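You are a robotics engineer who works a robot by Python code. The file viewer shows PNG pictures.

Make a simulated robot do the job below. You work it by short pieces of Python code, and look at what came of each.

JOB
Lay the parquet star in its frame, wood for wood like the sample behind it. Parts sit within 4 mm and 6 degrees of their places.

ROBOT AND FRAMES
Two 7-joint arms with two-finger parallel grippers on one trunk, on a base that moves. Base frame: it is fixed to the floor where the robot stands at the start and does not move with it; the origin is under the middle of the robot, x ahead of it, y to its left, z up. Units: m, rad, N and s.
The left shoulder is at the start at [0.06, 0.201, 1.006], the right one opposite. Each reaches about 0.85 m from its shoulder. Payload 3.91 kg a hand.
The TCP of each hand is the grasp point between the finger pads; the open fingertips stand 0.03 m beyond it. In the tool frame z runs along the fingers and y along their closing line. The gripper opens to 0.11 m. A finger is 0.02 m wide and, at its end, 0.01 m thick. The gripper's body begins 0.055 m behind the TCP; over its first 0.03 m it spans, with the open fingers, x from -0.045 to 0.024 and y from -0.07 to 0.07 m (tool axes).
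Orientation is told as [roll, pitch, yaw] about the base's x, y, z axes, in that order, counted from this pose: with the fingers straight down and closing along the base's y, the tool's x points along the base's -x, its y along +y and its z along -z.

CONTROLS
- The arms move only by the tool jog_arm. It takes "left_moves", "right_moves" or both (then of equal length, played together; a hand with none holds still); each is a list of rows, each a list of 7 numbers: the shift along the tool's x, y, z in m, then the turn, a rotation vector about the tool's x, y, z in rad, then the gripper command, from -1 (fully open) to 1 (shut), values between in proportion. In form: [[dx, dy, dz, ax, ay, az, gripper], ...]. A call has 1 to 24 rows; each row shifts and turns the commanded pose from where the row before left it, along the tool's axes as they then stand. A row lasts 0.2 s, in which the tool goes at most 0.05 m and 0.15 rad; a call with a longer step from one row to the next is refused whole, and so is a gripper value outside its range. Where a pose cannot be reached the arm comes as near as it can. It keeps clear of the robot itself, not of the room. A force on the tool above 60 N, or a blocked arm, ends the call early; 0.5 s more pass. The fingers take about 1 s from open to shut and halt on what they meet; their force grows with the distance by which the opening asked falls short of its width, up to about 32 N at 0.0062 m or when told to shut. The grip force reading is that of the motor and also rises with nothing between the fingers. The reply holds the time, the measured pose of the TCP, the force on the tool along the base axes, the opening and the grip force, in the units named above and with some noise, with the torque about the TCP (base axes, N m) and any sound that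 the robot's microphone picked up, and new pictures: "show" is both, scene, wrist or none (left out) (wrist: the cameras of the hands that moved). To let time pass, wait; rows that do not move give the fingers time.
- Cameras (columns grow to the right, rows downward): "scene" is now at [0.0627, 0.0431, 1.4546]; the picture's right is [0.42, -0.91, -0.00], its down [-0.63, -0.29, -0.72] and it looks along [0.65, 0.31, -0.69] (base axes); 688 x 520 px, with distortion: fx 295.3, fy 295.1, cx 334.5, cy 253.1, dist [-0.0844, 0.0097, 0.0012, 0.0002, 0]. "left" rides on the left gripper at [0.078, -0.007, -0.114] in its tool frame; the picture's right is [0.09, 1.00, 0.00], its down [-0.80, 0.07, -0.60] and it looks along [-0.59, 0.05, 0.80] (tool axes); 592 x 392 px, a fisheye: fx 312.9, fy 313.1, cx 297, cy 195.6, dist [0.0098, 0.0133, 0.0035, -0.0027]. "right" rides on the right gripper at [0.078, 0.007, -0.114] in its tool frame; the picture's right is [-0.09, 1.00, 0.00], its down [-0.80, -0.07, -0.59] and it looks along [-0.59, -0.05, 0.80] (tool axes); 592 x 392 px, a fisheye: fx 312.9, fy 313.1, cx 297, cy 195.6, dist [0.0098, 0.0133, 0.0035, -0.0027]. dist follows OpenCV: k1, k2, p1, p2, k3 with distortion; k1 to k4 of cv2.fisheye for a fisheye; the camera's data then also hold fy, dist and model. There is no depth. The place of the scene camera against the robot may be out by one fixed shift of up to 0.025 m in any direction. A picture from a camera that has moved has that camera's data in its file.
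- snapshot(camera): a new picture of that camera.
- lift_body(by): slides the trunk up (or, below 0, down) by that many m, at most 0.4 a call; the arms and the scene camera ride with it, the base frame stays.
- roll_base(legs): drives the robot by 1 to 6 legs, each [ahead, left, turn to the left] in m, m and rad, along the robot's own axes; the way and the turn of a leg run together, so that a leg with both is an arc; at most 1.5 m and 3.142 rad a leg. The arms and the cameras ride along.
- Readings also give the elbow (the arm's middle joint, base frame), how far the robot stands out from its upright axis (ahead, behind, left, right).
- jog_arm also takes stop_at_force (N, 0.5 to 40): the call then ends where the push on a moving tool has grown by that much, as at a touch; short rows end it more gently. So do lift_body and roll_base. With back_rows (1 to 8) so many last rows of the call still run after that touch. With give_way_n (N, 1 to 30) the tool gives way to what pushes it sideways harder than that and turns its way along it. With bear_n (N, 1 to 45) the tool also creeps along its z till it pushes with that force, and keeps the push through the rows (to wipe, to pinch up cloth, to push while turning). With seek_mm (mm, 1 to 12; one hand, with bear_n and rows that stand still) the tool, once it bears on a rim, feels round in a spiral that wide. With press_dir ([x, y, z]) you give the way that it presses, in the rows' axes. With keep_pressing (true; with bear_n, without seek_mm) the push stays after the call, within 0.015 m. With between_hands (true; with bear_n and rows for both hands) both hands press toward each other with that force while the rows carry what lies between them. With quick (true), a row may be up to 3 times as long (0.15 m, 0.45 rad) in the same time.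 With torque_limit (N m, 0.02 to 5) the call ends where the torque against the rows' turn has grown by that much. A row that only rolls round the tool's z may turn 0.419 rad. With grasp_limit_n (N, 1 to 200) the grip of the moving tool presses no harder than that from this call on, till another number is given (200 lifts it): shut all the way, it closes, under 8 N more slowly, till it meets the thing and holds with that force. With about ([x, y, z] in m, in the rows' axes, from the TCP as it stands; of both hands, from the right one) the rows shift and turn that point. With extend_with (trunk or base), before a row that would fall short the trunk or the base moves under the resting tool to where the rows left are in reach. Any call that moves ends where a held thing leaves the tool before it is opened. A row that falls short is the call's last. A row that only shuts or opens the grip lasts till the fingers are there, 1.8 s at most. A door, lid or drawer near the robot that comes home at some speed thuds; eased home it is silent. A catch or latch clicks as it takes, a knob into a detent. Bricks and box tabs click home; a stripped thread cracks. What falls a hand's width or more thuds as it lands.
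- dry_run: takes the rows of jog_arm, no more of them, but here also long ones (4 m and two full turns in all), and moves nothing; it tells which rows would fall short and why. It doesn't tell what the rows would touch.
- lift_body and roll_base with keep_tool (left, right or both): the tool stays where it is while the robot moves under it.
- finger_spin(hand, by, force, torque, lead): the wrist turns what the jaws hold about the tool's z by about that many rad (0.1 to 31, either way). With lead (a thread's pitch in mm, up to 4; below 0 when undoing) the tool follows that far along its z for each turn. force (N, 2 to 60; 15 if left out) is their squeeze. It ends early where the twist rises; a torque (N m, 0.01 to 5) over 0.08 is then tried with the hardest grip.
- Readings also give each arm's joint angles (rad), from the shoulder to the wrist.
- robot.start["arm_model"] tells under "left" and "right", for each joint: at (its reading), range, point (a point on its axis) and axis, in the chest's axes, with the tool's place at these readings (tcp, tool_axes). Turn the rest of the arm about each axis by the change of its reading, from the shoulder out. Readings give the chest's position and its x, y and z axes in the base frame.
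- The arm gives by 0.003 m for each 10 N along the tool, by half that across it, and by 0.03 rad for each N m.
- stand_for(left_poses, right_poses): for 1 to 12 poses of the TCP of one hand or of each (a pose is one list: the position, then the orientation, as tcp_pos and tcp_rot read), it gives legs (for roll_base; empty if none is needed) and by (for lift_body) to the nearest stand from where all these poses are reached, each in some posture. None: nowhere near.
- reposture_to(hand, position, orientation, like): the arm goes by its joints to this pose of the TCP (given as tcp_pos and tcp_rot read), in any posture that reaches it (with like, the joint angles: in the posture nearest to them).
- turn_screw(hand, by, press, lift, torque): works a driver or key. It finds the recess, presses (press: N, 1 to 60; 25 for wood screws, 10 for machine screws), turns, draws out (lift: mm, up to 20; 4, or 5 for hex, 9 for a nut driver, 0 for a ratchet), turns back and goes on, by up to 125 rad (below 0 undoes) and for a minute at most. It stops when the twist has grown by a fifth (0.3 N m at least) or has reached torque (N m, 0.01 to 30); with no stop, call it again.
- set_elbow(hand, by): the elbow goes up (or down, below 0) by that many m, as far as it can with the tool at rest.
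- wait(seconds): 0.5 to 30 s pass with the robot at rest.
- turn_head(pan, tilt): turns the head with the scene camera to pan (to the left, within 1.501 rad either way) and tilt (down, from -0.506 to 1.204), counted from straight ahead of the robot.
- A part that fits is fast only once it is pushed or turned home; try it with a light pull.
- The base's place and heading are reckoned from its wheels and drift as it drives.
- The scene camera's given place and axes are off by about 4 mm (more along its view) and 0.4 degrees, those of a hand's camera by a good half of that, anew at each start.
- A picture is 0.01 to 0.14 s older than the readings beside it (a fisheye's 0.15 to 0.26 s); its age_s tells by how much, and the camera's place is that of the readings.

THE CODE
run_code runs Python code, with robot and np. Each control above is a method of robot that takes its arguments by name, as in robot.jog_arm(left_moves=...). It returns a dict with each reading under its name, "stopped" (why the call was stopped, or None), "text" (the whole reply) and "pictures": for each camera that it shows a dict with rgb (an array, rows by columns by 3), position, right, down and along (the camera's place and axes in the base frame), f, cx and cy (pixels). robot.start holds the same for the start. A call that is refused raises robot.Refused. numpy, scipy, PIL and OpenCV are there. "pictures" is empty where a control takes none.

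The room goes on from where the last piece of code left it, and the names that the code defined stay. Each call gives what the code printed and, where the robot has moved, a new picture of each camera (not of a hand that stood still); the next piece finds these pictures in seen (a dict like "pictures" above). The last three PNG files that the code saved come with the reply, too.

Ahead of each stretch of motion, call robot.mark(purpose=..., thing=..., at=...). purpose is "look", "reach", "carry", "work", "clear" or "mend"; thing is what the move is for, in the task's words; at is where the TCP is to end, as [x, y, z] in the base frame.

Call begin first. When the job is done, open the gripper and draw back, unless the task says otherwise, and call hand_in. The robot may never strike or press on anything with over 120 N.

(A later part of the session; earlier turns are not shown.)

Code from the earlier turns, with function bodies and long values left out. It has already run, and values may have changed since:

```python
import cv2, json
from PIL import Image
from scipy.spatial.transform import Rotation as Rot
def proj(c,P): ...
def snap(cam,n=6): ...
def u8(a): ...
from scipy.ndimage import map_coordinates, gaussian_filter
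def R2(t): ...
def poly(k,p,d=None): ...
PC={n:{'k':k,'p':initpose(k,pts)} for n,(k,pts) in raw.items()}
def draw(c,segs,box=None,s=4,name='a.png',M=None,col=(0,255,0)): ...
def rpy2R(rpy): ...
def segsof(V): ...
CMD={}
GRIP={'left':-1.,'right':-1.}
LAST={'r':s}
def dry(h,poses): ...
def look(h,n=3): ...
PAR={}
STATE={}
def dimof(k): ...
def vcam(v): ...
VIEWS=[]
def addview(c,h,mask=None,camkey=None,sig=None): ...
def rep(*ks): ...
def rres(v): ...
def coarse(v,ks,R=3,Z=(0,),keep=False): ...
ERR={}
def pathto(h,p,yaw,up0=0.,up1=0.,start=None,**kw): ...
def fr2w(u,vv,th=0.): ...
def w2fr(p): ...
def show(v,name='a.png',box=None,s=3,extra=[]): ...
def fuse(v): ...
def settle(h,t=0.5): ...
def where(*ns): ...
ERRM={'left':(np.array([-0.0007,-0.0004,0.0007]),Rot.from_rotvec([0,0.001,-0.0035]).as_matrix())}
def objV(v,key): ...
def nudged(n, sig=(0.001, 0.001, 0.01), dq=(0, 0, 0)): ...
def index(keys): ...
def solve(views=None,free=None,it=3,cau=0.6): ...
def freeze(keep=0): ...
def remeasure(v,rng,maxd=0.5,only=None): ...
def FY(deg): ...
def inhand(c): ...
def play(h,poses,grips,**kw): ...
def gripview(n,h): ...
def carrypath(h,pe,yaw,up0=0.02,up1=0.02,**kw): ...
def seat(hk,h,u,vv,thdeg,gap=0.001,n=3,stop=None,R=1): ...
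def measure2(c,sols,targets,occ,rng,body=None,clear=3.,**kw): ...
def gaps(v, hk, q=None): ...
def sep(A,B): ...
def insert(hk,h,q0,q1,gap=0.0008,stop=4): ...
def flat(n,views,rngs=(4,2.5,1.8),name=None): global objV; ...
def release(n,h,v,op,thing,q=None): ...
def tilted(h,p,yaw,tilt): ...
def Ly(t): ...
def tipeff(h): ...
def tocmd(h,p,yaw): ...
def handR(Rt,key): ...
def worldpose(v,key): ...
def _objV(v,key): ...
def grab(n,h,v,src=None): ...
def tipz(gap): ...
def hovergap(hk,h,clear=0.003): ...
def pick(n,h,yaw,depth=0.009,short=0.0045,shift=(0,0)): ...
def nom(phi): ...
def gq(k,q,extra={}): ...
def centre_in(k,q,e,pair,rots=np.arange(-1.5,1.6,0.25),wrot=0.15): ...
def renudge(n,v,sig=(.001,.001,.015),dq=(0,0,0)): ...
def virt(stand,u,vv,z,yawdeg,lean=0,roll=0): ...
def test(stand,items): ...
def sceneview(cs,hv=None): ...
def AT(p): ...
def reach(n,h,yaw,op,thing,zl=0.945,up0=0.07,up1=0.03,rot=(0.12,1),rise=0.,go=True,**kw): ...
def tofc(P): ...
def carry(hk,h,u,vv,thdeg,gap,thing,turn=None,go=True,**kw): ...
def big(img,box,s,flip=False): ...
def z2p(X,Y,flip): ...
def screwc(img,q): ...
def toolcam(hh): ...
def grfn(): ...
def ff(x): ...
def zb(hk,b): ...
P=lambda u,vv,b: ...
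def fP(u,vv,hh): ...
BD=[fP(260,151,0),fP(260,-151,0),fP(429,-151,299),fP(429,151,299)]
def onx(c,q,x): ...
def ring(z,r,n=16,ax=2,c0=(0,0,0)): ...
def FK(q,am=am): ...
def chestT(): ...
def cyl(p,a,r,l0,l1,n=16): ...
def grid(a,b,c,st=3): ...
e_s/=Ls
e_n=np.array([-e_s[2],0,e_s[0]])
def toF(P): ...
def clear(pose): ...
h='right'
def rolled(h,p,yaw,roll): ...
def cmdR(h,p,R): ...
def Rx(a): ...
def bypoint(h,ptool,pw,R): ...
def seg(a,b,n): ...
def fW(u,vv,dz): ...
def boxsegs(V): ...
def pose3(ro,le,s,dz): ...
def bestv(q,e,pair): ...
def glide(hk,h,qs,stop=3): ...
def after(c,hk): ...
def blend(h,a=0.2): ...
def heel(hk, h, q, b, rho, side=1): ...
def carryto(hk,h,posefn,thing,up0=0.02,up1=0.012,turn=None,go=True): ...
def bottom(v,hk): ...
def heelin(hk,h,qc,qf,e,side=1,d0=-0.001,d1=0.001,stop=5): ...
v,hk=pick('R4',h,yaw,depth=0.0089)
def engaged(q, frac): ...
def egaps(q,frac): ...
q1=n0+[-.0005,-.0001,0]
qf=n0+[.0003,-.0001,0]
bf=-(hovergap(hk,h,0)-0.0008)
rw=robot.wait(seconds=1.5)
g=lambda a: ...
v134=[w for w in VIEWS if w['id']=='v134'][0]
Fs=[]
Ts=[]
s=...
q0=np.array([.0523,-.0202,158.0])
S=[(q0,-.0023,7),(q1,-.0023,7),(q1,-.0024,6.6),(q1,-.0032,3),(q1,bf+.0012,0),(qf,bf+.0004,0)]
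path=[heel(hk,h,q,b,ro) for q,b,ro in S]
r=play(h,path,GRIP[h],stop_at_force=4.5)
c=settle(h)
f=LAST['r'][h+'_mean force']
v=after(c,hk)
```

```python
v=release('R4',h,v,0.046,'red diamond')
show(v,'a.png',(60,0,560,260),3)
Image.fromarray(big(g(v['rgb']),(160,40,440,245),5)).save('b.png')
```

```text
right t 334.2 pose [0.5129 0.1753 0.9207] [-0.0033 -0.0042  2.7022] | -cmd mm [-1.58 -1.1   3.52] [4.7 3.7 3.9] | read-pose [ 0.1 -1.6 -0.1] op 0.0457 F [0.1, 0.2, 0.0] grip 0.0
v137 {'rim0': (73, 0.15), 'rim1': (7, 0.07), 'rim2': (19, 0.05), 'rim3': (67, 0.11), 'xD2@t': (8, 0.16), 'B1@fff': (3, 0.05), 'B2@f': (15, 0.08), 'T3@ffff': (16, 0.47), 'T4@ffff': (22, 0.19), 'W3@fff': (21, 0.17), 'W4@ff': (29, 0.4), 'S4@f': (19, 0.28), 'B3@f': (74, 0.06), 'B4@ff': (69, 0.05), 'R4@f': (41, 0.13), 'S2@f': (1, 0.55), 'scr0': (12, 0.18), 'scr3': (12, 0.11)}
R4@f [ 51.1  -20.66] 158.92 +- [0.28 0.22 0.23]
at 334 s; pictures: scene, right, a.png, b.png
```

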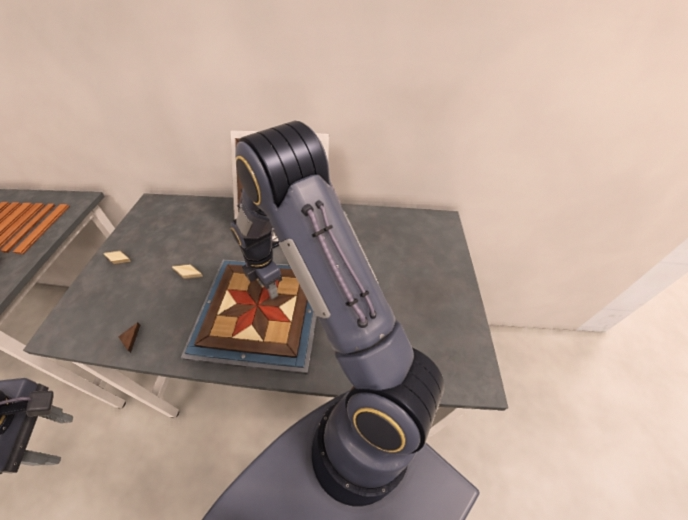

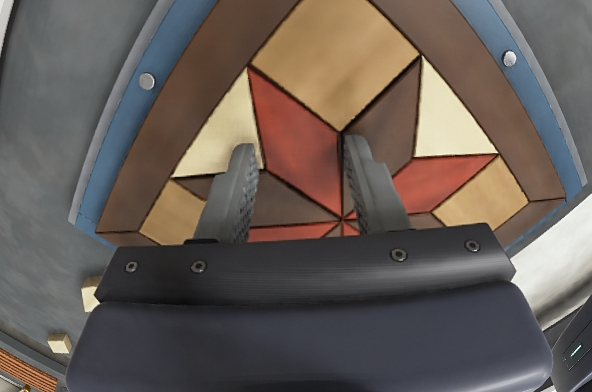

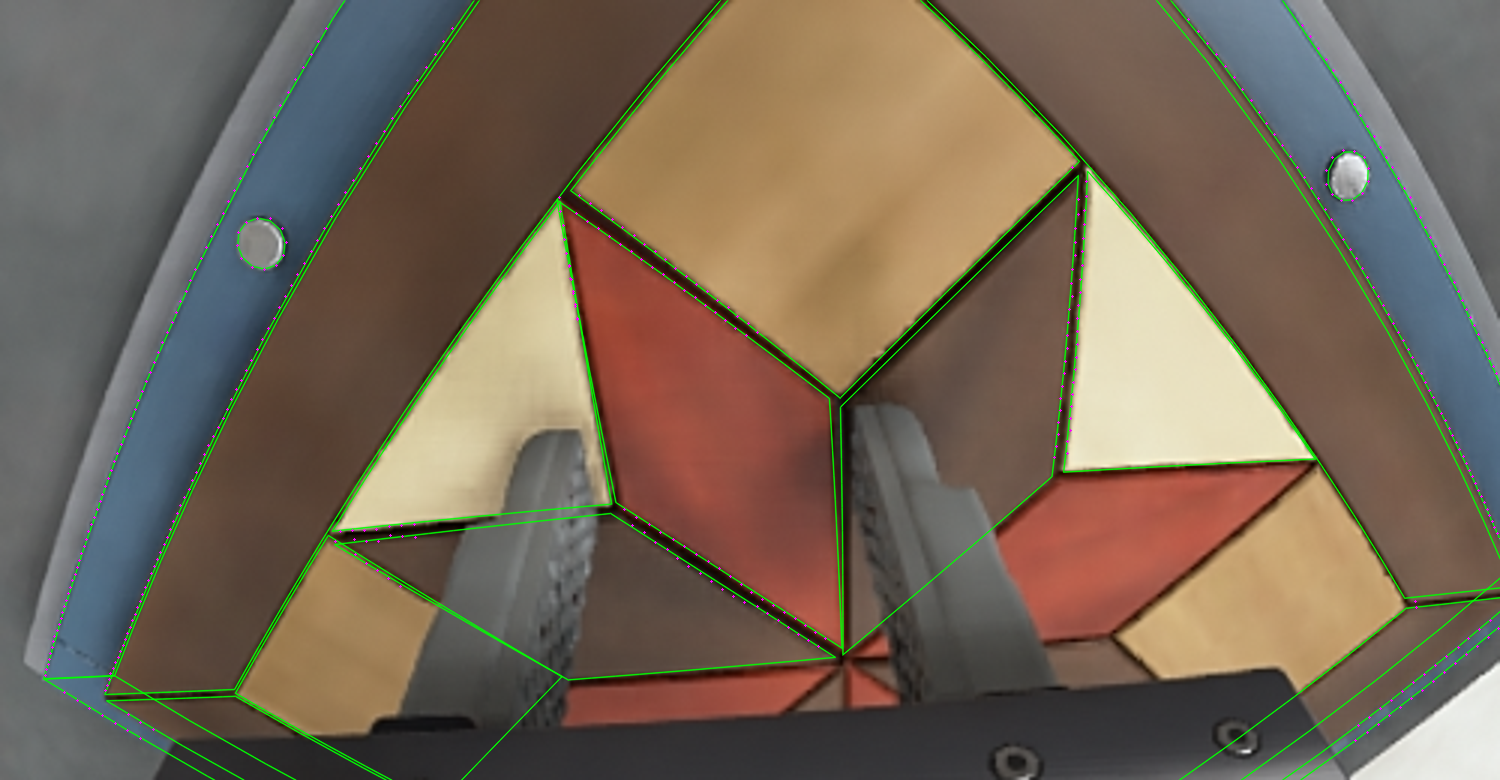

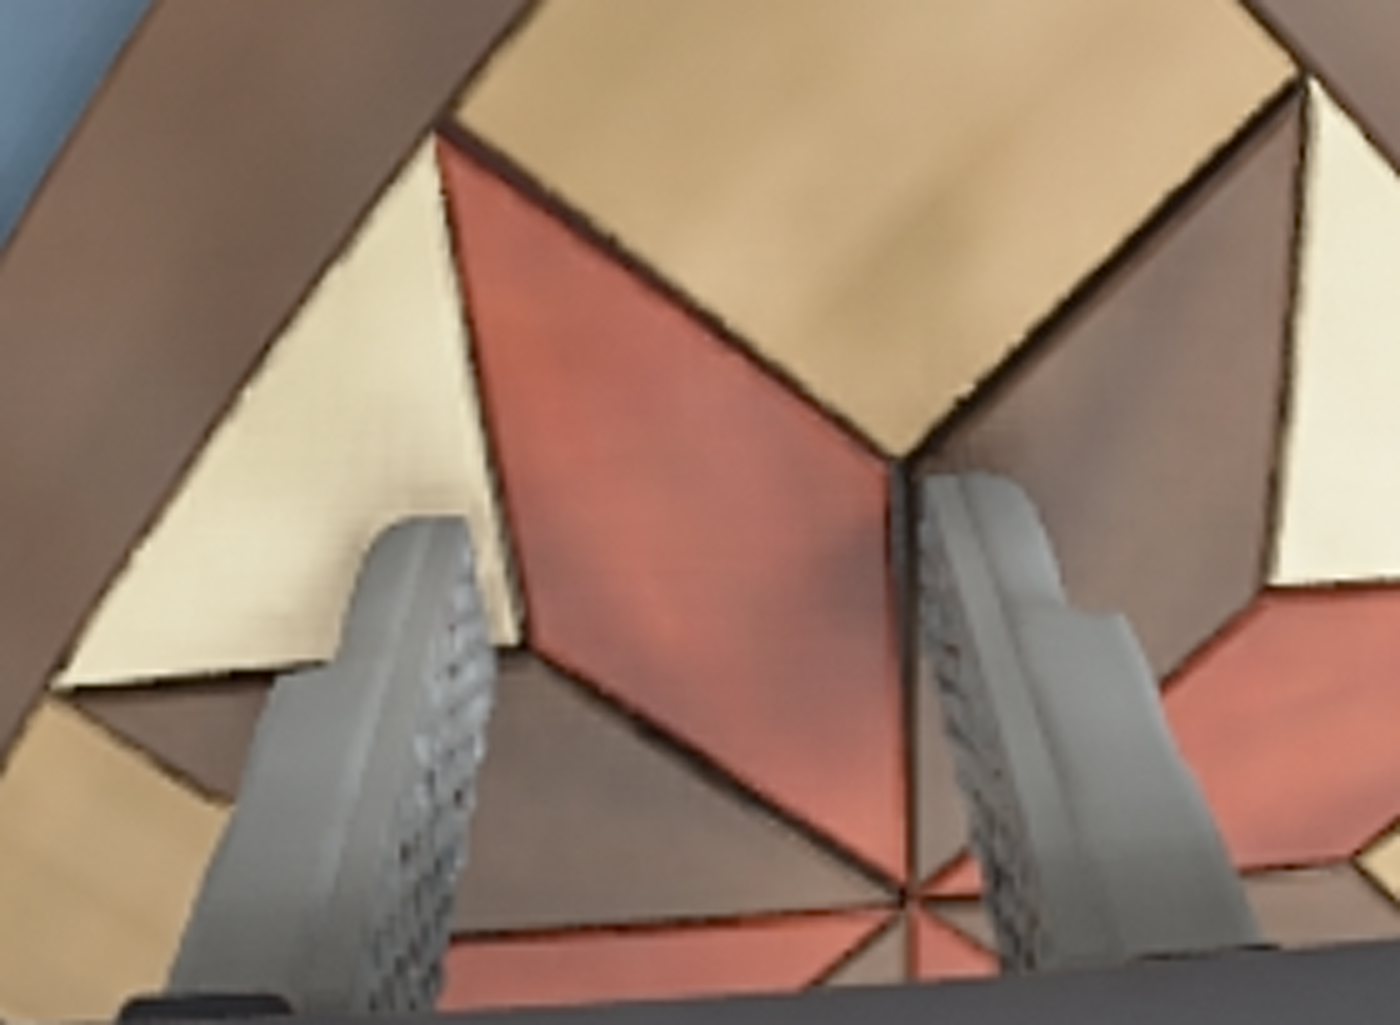

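```python
freeze(2)
ERR[h]=ERRM[h];pw=np.r_[fr2w(0,-0.085)[:2],1.135]
path=pathto(h,pw,FY(90),0.06,0.0,rot=(0.1,1));print(len(path),dry(h,path)['text'])
robot.mark(purpose='clear',thing='parquet star',at=AT(pw))
r=play(h,path,[GRIP[h]]+[-1.]*(len(path)-1));LAST['r']=robot.wait(seconds=0.5);c=look(h,10)
vf=addview(c,h);fuse(vf)
ks=[k for k in vf['objs'] if k.startswith('rim') or '@f' in k];print(coarse(vf,ks,4,(-2,0,2)))
for rng in (2.5,1.8): remeasure(vf,rng,maxd=0.7);solve([vf],[vf['id']],cau=1,it=2)
rres(vf);rep(vf['id']);show(vf,'a.png',(140,0,460,240),4)
```

```text
7 every row is in reach
right t 336.6 pose [0.4917 0.0934 1.1365] [0.0071 0.0027 1.9229] | -cmd mm [ 0.92 -2.59  3.44] [-2.3  6.4 -2.3] | read-pose [-0.  -0.6 -1. ] op 0.1098 F [-0.2, 0.2, -0.5] grip 0.1
[ 3.5144e+03 -2.0000e+00  2.0000e+00 -2.0000e+00]
v138 {'rim0': (35, 0.1), 'rim1': (42, 0.16), 'rim2': (29, 0.16), 'rim3': (60, 0.33), 'B1@fff': (38, 0.15), 'R1@ff': (4, 0.29), 'T1@fff': (5, 0.25), 'B2@f': (39, 0.06), 'T2@fff': (4, 0.32), 'T3@ffff': (5, 0.16), 'W4@ff': (7, 0.37), 'B3@f': (47, 0.13), 'B4@ff': (5, 0.22), 'R4@f': (5, 0.07), 'S2@f': (3, 0.56), 'S3@ff': (3, 0.3), 'scr3': (12, 0.36)}
v138 [-0.65 -0.1  -0.91  1.43 -0.07  0.58] +- [0.34 0.31 0.27 1.07 1.13 0.81]
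at 337 s; pictures: scene, right, a.png
```

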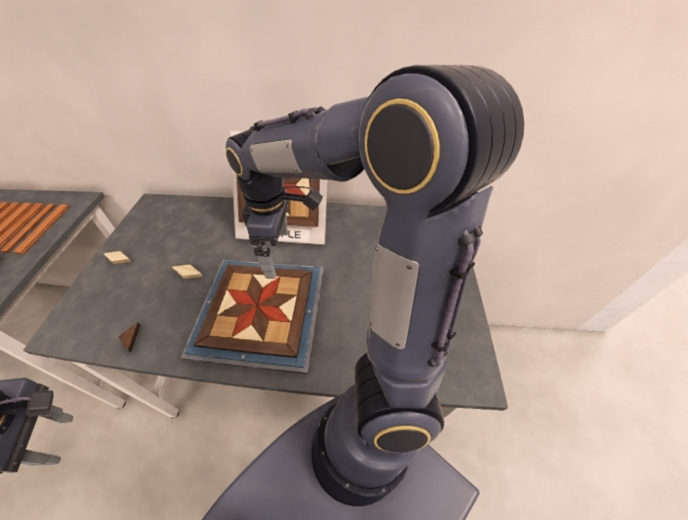

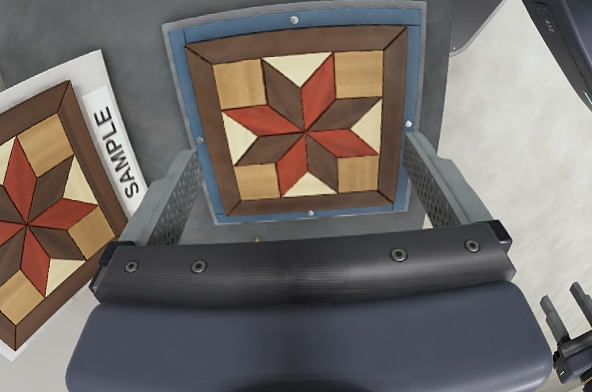

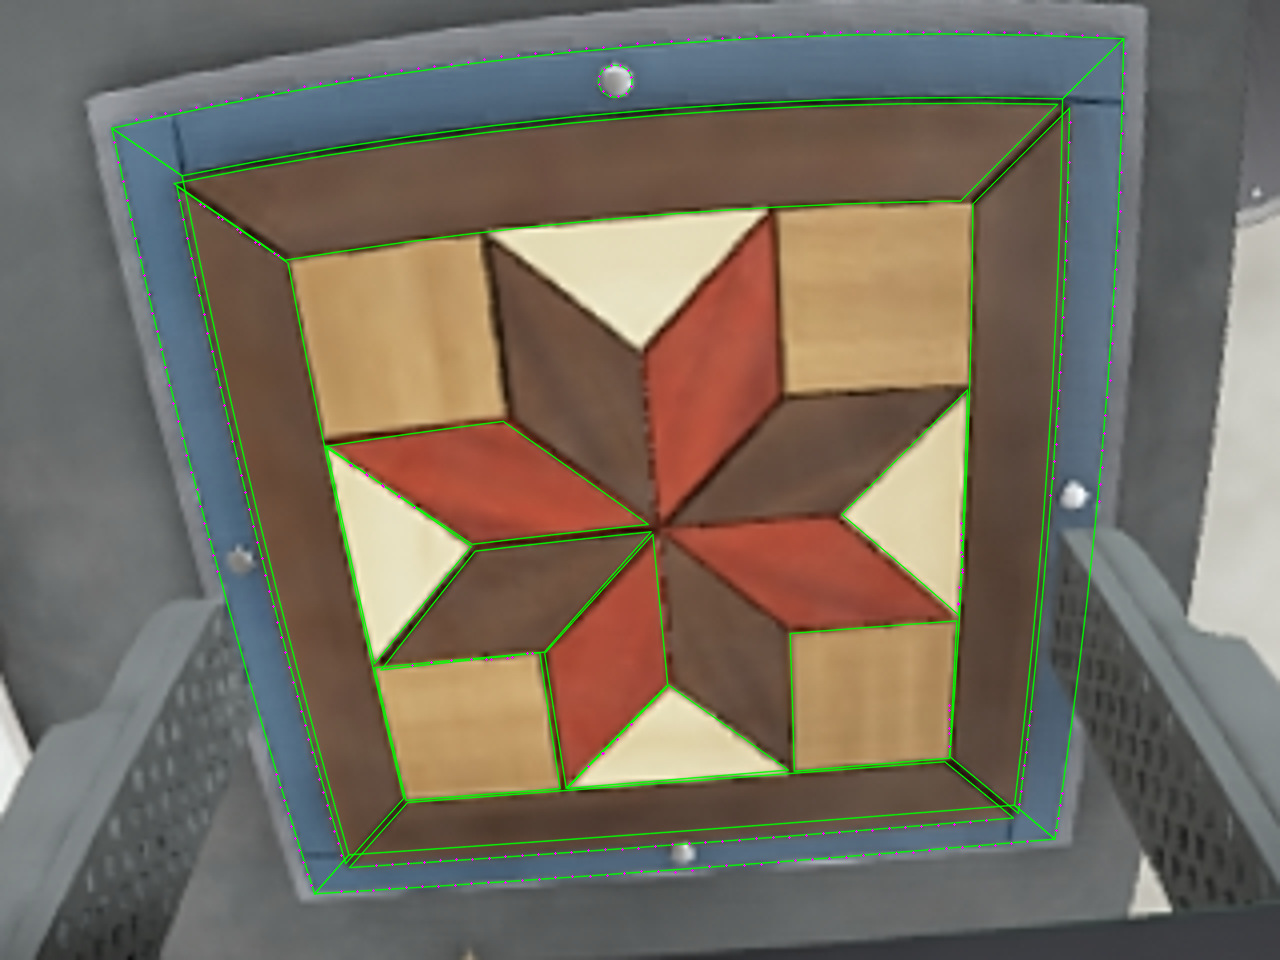

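```python
def warp(cam,rgb,P0,eu,ev,half=0.16,res=0.0004):
    t=np.arange(half-res/2,-half,-res);U,W=np.meshgrid(t,t,indexing='ij');P=P0+U.ravel()[:,None]*eu+W.ravel()[:,None]*ev;uv=proj(cam,P).astype(np.float32)
    return cv2.remap(u8(rgb),uv[:,0].reshape(U.shape),uv[:,1].reshape(U.shape),cv2.INTER_CUBIC)
eU=np.r_[R2(PAR['frame'][2])@[1,0],0];eV=np.r_[R2(PAR['frame'][2])@[0,1],0];ZT=PAR['z'][2]+PAR['z'][1]
top=warp(vcam(vf),vf['rgb'],np.r_[PAR['frame'][:2],ZT],eU,eV)
NOM={'B1':(0,114,180),'B2':(-114,0,-90),'B3':(114,0,90),'B4':(0,-114,0),'S1':(-70,-70,0),'S2':(70,70,0),'S3':(-70,70,0),'S4':(70,-70,0),'T1':(-78.6,0,-90),'T2':(0,78.6,180),'T3':(78.6,0,90),'T4':(0,-78.6,0)}
for n,ph in (('W4',22.5),('R1',67.5),('W1',112.5),('R2',157.5),('W2',202.5),('R3',247.5),('W3',292.5),('R4',337.5)): NOM[n]=tuple(nom(ph)*[1e3,1e3,1])
def px(P): return (0.16-P[:,::-1])/0.0004-0.5
ov=top.copy()
for n,q in NOM.items():
    k=PC[n]['k'];A=poly(k,np.array([q[0]/1e3,q[1]/1e3,np.radians(q[2])]),dimof(k));cv2.polylines(ov,[(px(A)*16).round().astype(np.int32)],True,(0,255,0),1,cv2.LINE_AA,4)
w40=[w for w in VIEWS if w['id']=='v34'][0]
es=eU*e_s[0]+np.array([0,0,e_s[2]]);en=eU*e_n[0]+np.array([0,0,e_n[2]]);Pc=fP(260,0,0)+0.192*es+0.015*en
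sm=warp(vcam(w40),w40['rgb'],Pc,es,eV)
Image.fromarray(np.hstack([ov,sm])).save('a.png');Image.fromarray(top).save('b.png')
for n,q in NOM.items():
    e=w2fr(PAR[STATE[n]]);per={'B':360,'T':360,'S':90,'D':180}[PC[n]['k']];d=e[:2]*1e3-q[:2];print(n,np.round(d,1),round(np.hypot(*d),1),round((np.degrees(e[2])-q[2]+per/2)%per-per/2,1),end=' | ')
```

```text
B1 [0.4 0.7] 0.8 0.0 | B2 [-0.6 -0.6] 0.8 -0.0 | B3 [ 0.6 -0.5] 0.7 -0.0 | B4 [ 2.1 -0.7] 2.2 0.0 | S1 [-1.  -0.8] 1.3 0.1 | S2 [0.9 0.5] 1.0 0.0 | S3 [-0.9  0.4] 0.9 0.6 | S4 [ 0.6 -0.7] 0.9 0.1 | T1 [-1.  -0.6] 1.2 0.3 | T2 [-0.2  0.3] 0.3 0.5 | T3 [0.7 0.4] 0.8 0.1 | T4 [-0.3 -1. ] 1.0 0.4 | W4 [-0.   1.5] 1.5 1.3 | R1 [0. 1.] 1.0 0.7 | W1 [-0.5  0.2] 0.6 0.3 | R2 [-0.9 -0. ] 0.9 0.9 | W2 [-1.4 -0.5] 1.4 0.3 | R3 [-0.5 -0.2] 0.5 0.3 | W3 [0.1 0.4] 0.4 -0.3 | R4 [ 1.6 -0.2] 1.6 1.4 |
at 337 s; pictures: a.png, b.png
```

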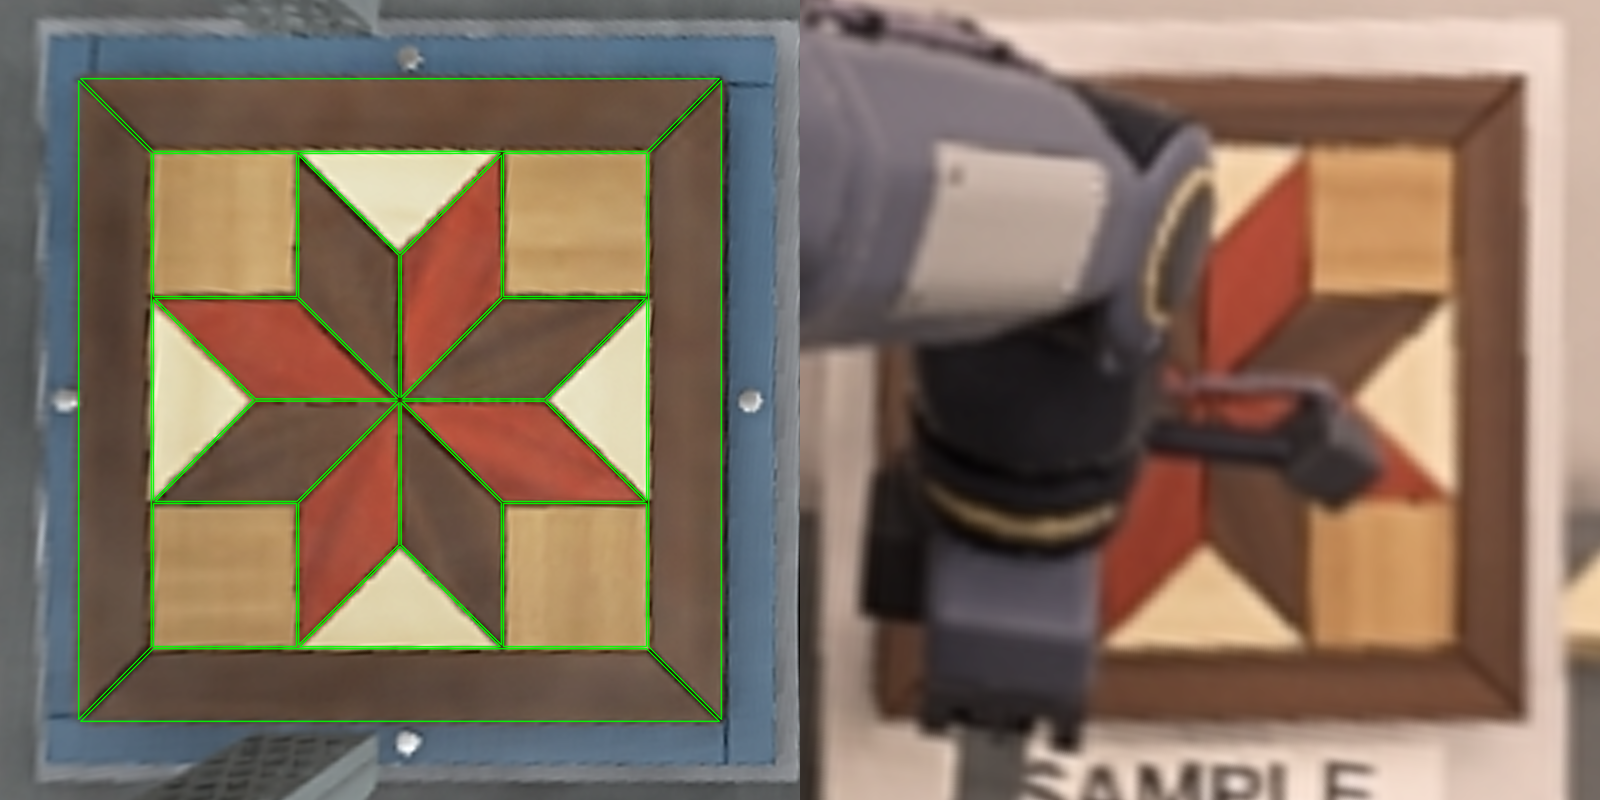

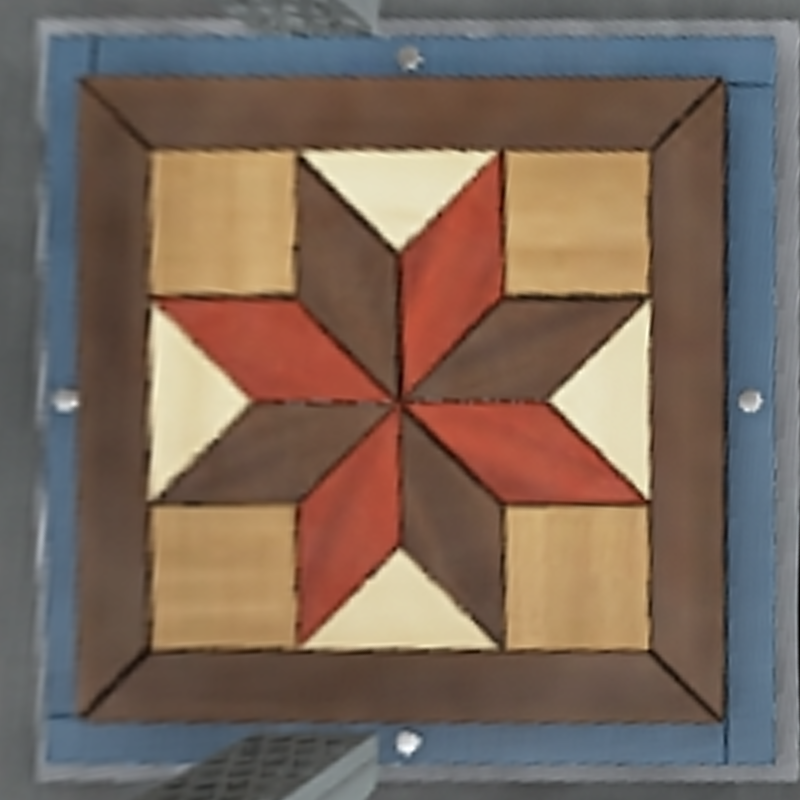

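```python
w=sceneview(snap('scene',8));w['on']=False
for rng in (2,1.5): remeasure(w,rng);solve([w],[w['id']],cau=1)
sc=warp(vcam(w),w['rgb'],np.r_[PAR['frame'][:2],ZT],eU,eV);w2=[x for x in VIEWS if x['id']=='v3'][0];sm=warp(vcam(w2),w2['rgb'],Pc,es,eV)
Image.fromarray(cv2.resize(np.hstack([top,sc,sm]),None,fx=0.75,fy=0.75,interpolation=cv2.INTER_AREA)).save('a.png')
# seam offsets from the design, per part and edge, in both cameras
def seams(img):
    G=gaussian_filter(np.log(img.astype(float).mean(2)+10),1.0);out={}
    for n,q in NOM.items():
        k=PC[n]['k'];A=poly(k,np.array([q[0]/1e3,q[1]/1e3,np.radians(q[2])]),dimof(k));o=[]
        for i in range(len(A)):
            a,b=A[i],A[(i+1)%len(A)];e=(b-a)/np.linalg.norm(b-a);nr=np.array([e[1],-e[0]]);s=np.arange(-4,4.01,0.1)/1e3;ends=[]
            for t0,t1 in ((.2,.5),(.5,.8)):
                P=(a+(b-a)*np.linspace(t0,t1,30)[:,None])[:,None]+(s[:,None]+0.0004)*nr;Q=px(P.reshape(-1,2));pr=map_coordinates(G,[Q[:,1],Q[:,0]],order=1).reshape(30,-1).mean(0);ends.append(s[np.argmin(pr)]*1e3)
            o.append(np.round(ends,1).tolist())
        out[n]=o
    return out
for n,o in seams(top).items(): print(n,o)
for n in ('xD1','xD2','xT'):
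    k=STATE[n];old=PAR[k].copy();m=w['M'].get(k);r_=((proj(vcam(w),m['W']@objV(w,k))-m['q'])*m['n']).sum(1);print(n,len(r_),'px rms',round(float(np.sqrt((r_**2).mean())),2))
draw(vcam(w),[(BD[i],BD[(i+1)%4]) for i in range(4)]+sum([segsof(objV(w,STATE[n]))[:len(objV(w,STATE[n]))//2] for n in ('xD1','xD2','xT')],[]),(60,110,380,390),4,'b.png',[]);
```

```text
B1 [[-4.0, -4.0], [-0.1, -0.2], [-3.1, -2.7], [0.4, 0.8]]
B2 [[-0.7, -0.7], [-0.1, -0.2], [-2.0, -2.3], [0.6, 0.5]]
B3 [[-0.3, -0.3], [-0.4, 0.0], [-2.7, -2.3], [0.6, 0.5]]
B4 [[1.3, 1.3], [-0.1, -0.1], [-2.3, -2.0], [0.6, 0.5]]
S1 [[0.0, 0.0], [2.0, 2.0], [1.2, 1.6], [-0.4, -0.4]]
S2 [[2.8, 2.8], [0.4, 0.4], [0.4, 1.2], [2.4, 2.4]]
S3 [[2.4, 2.1], [1.6, 1.6], [0.8, 0.4], [0.0, 0.0]]
S4 [[0.0, 0.0], [0.4, 0.4], [2.0, 1.2], [2.0, 2.0]]
T1 [[2.4, 2.4], [0.8, 1.2], [0.5, 0.6]]
T2 [[3.2, 3.6], [1.8, 1.7], [1.0, 1.3]]
T3 [[2.4, 2.8], [1.3, 1.2], [0.6, 0.3]]
T4 [[2.0, 2.4], [0.3, 0.4], [0.5, 0.4]]
W4 [[-1.1, -0.4], [1.4, 1.4], [-0.1, -0.5], [-1.1, -1.2]]
R1 [[-1.2, -0.9], [1.9, 1.1], [-1.3, -1.3], [-0.3, -0.3]]
W1 [[0.1, 0.0], [0.2, 0.4], [-1.0, -1.8], [-1.6, -1.7]]
R2 [[-0.5, -0.4], [0.6, 0.2], [-0.3, -0.1], [-0.3, -0.8]]
W2 [[0.1, 0.0], [-0.8, -1.1], [-0.1, -0.5], [-1.1, -0.8]]
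R3 [[-0.3, -0.4], [-0.2, -0.2], [1.3, 1.0], [0.4, 0.5]]
W3 [[-0.4, -0.4], [-0.2, -0.7], [0.3, 0.3], [-0.3, -0.2]]
R4 [[-0.3, -0.5], [0.6, 0.3], [0.8, 0.3], [0.1, 0.0]]
xD1 11 px rms 0.39
xD2 14 px rms 0.31
xT 14 px rms 0.1
at 337 s; pictures: a.png, b.png
```

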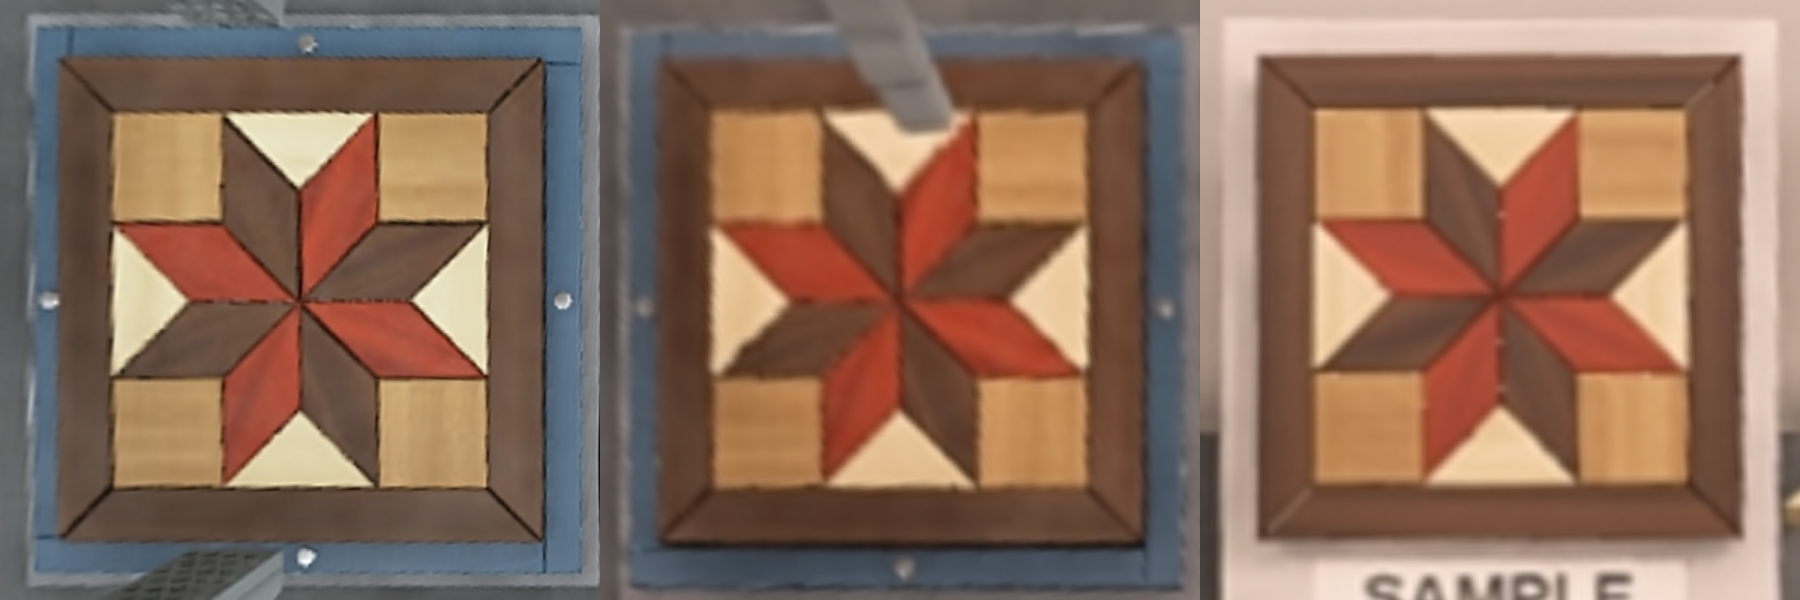

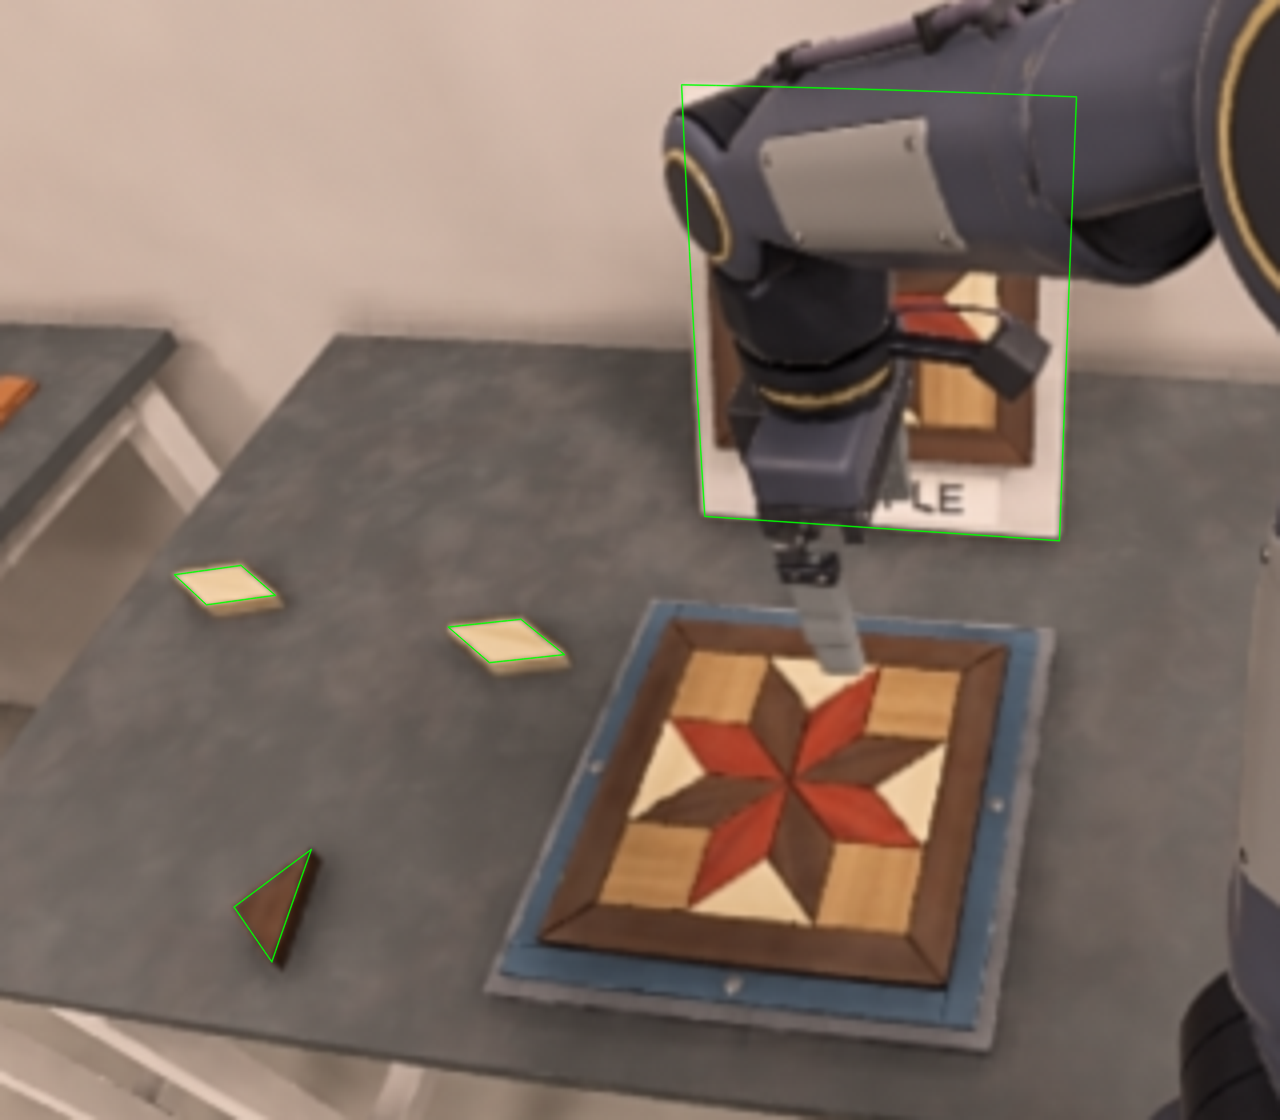

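Request:
hand_in()

```text
Handed in.
```

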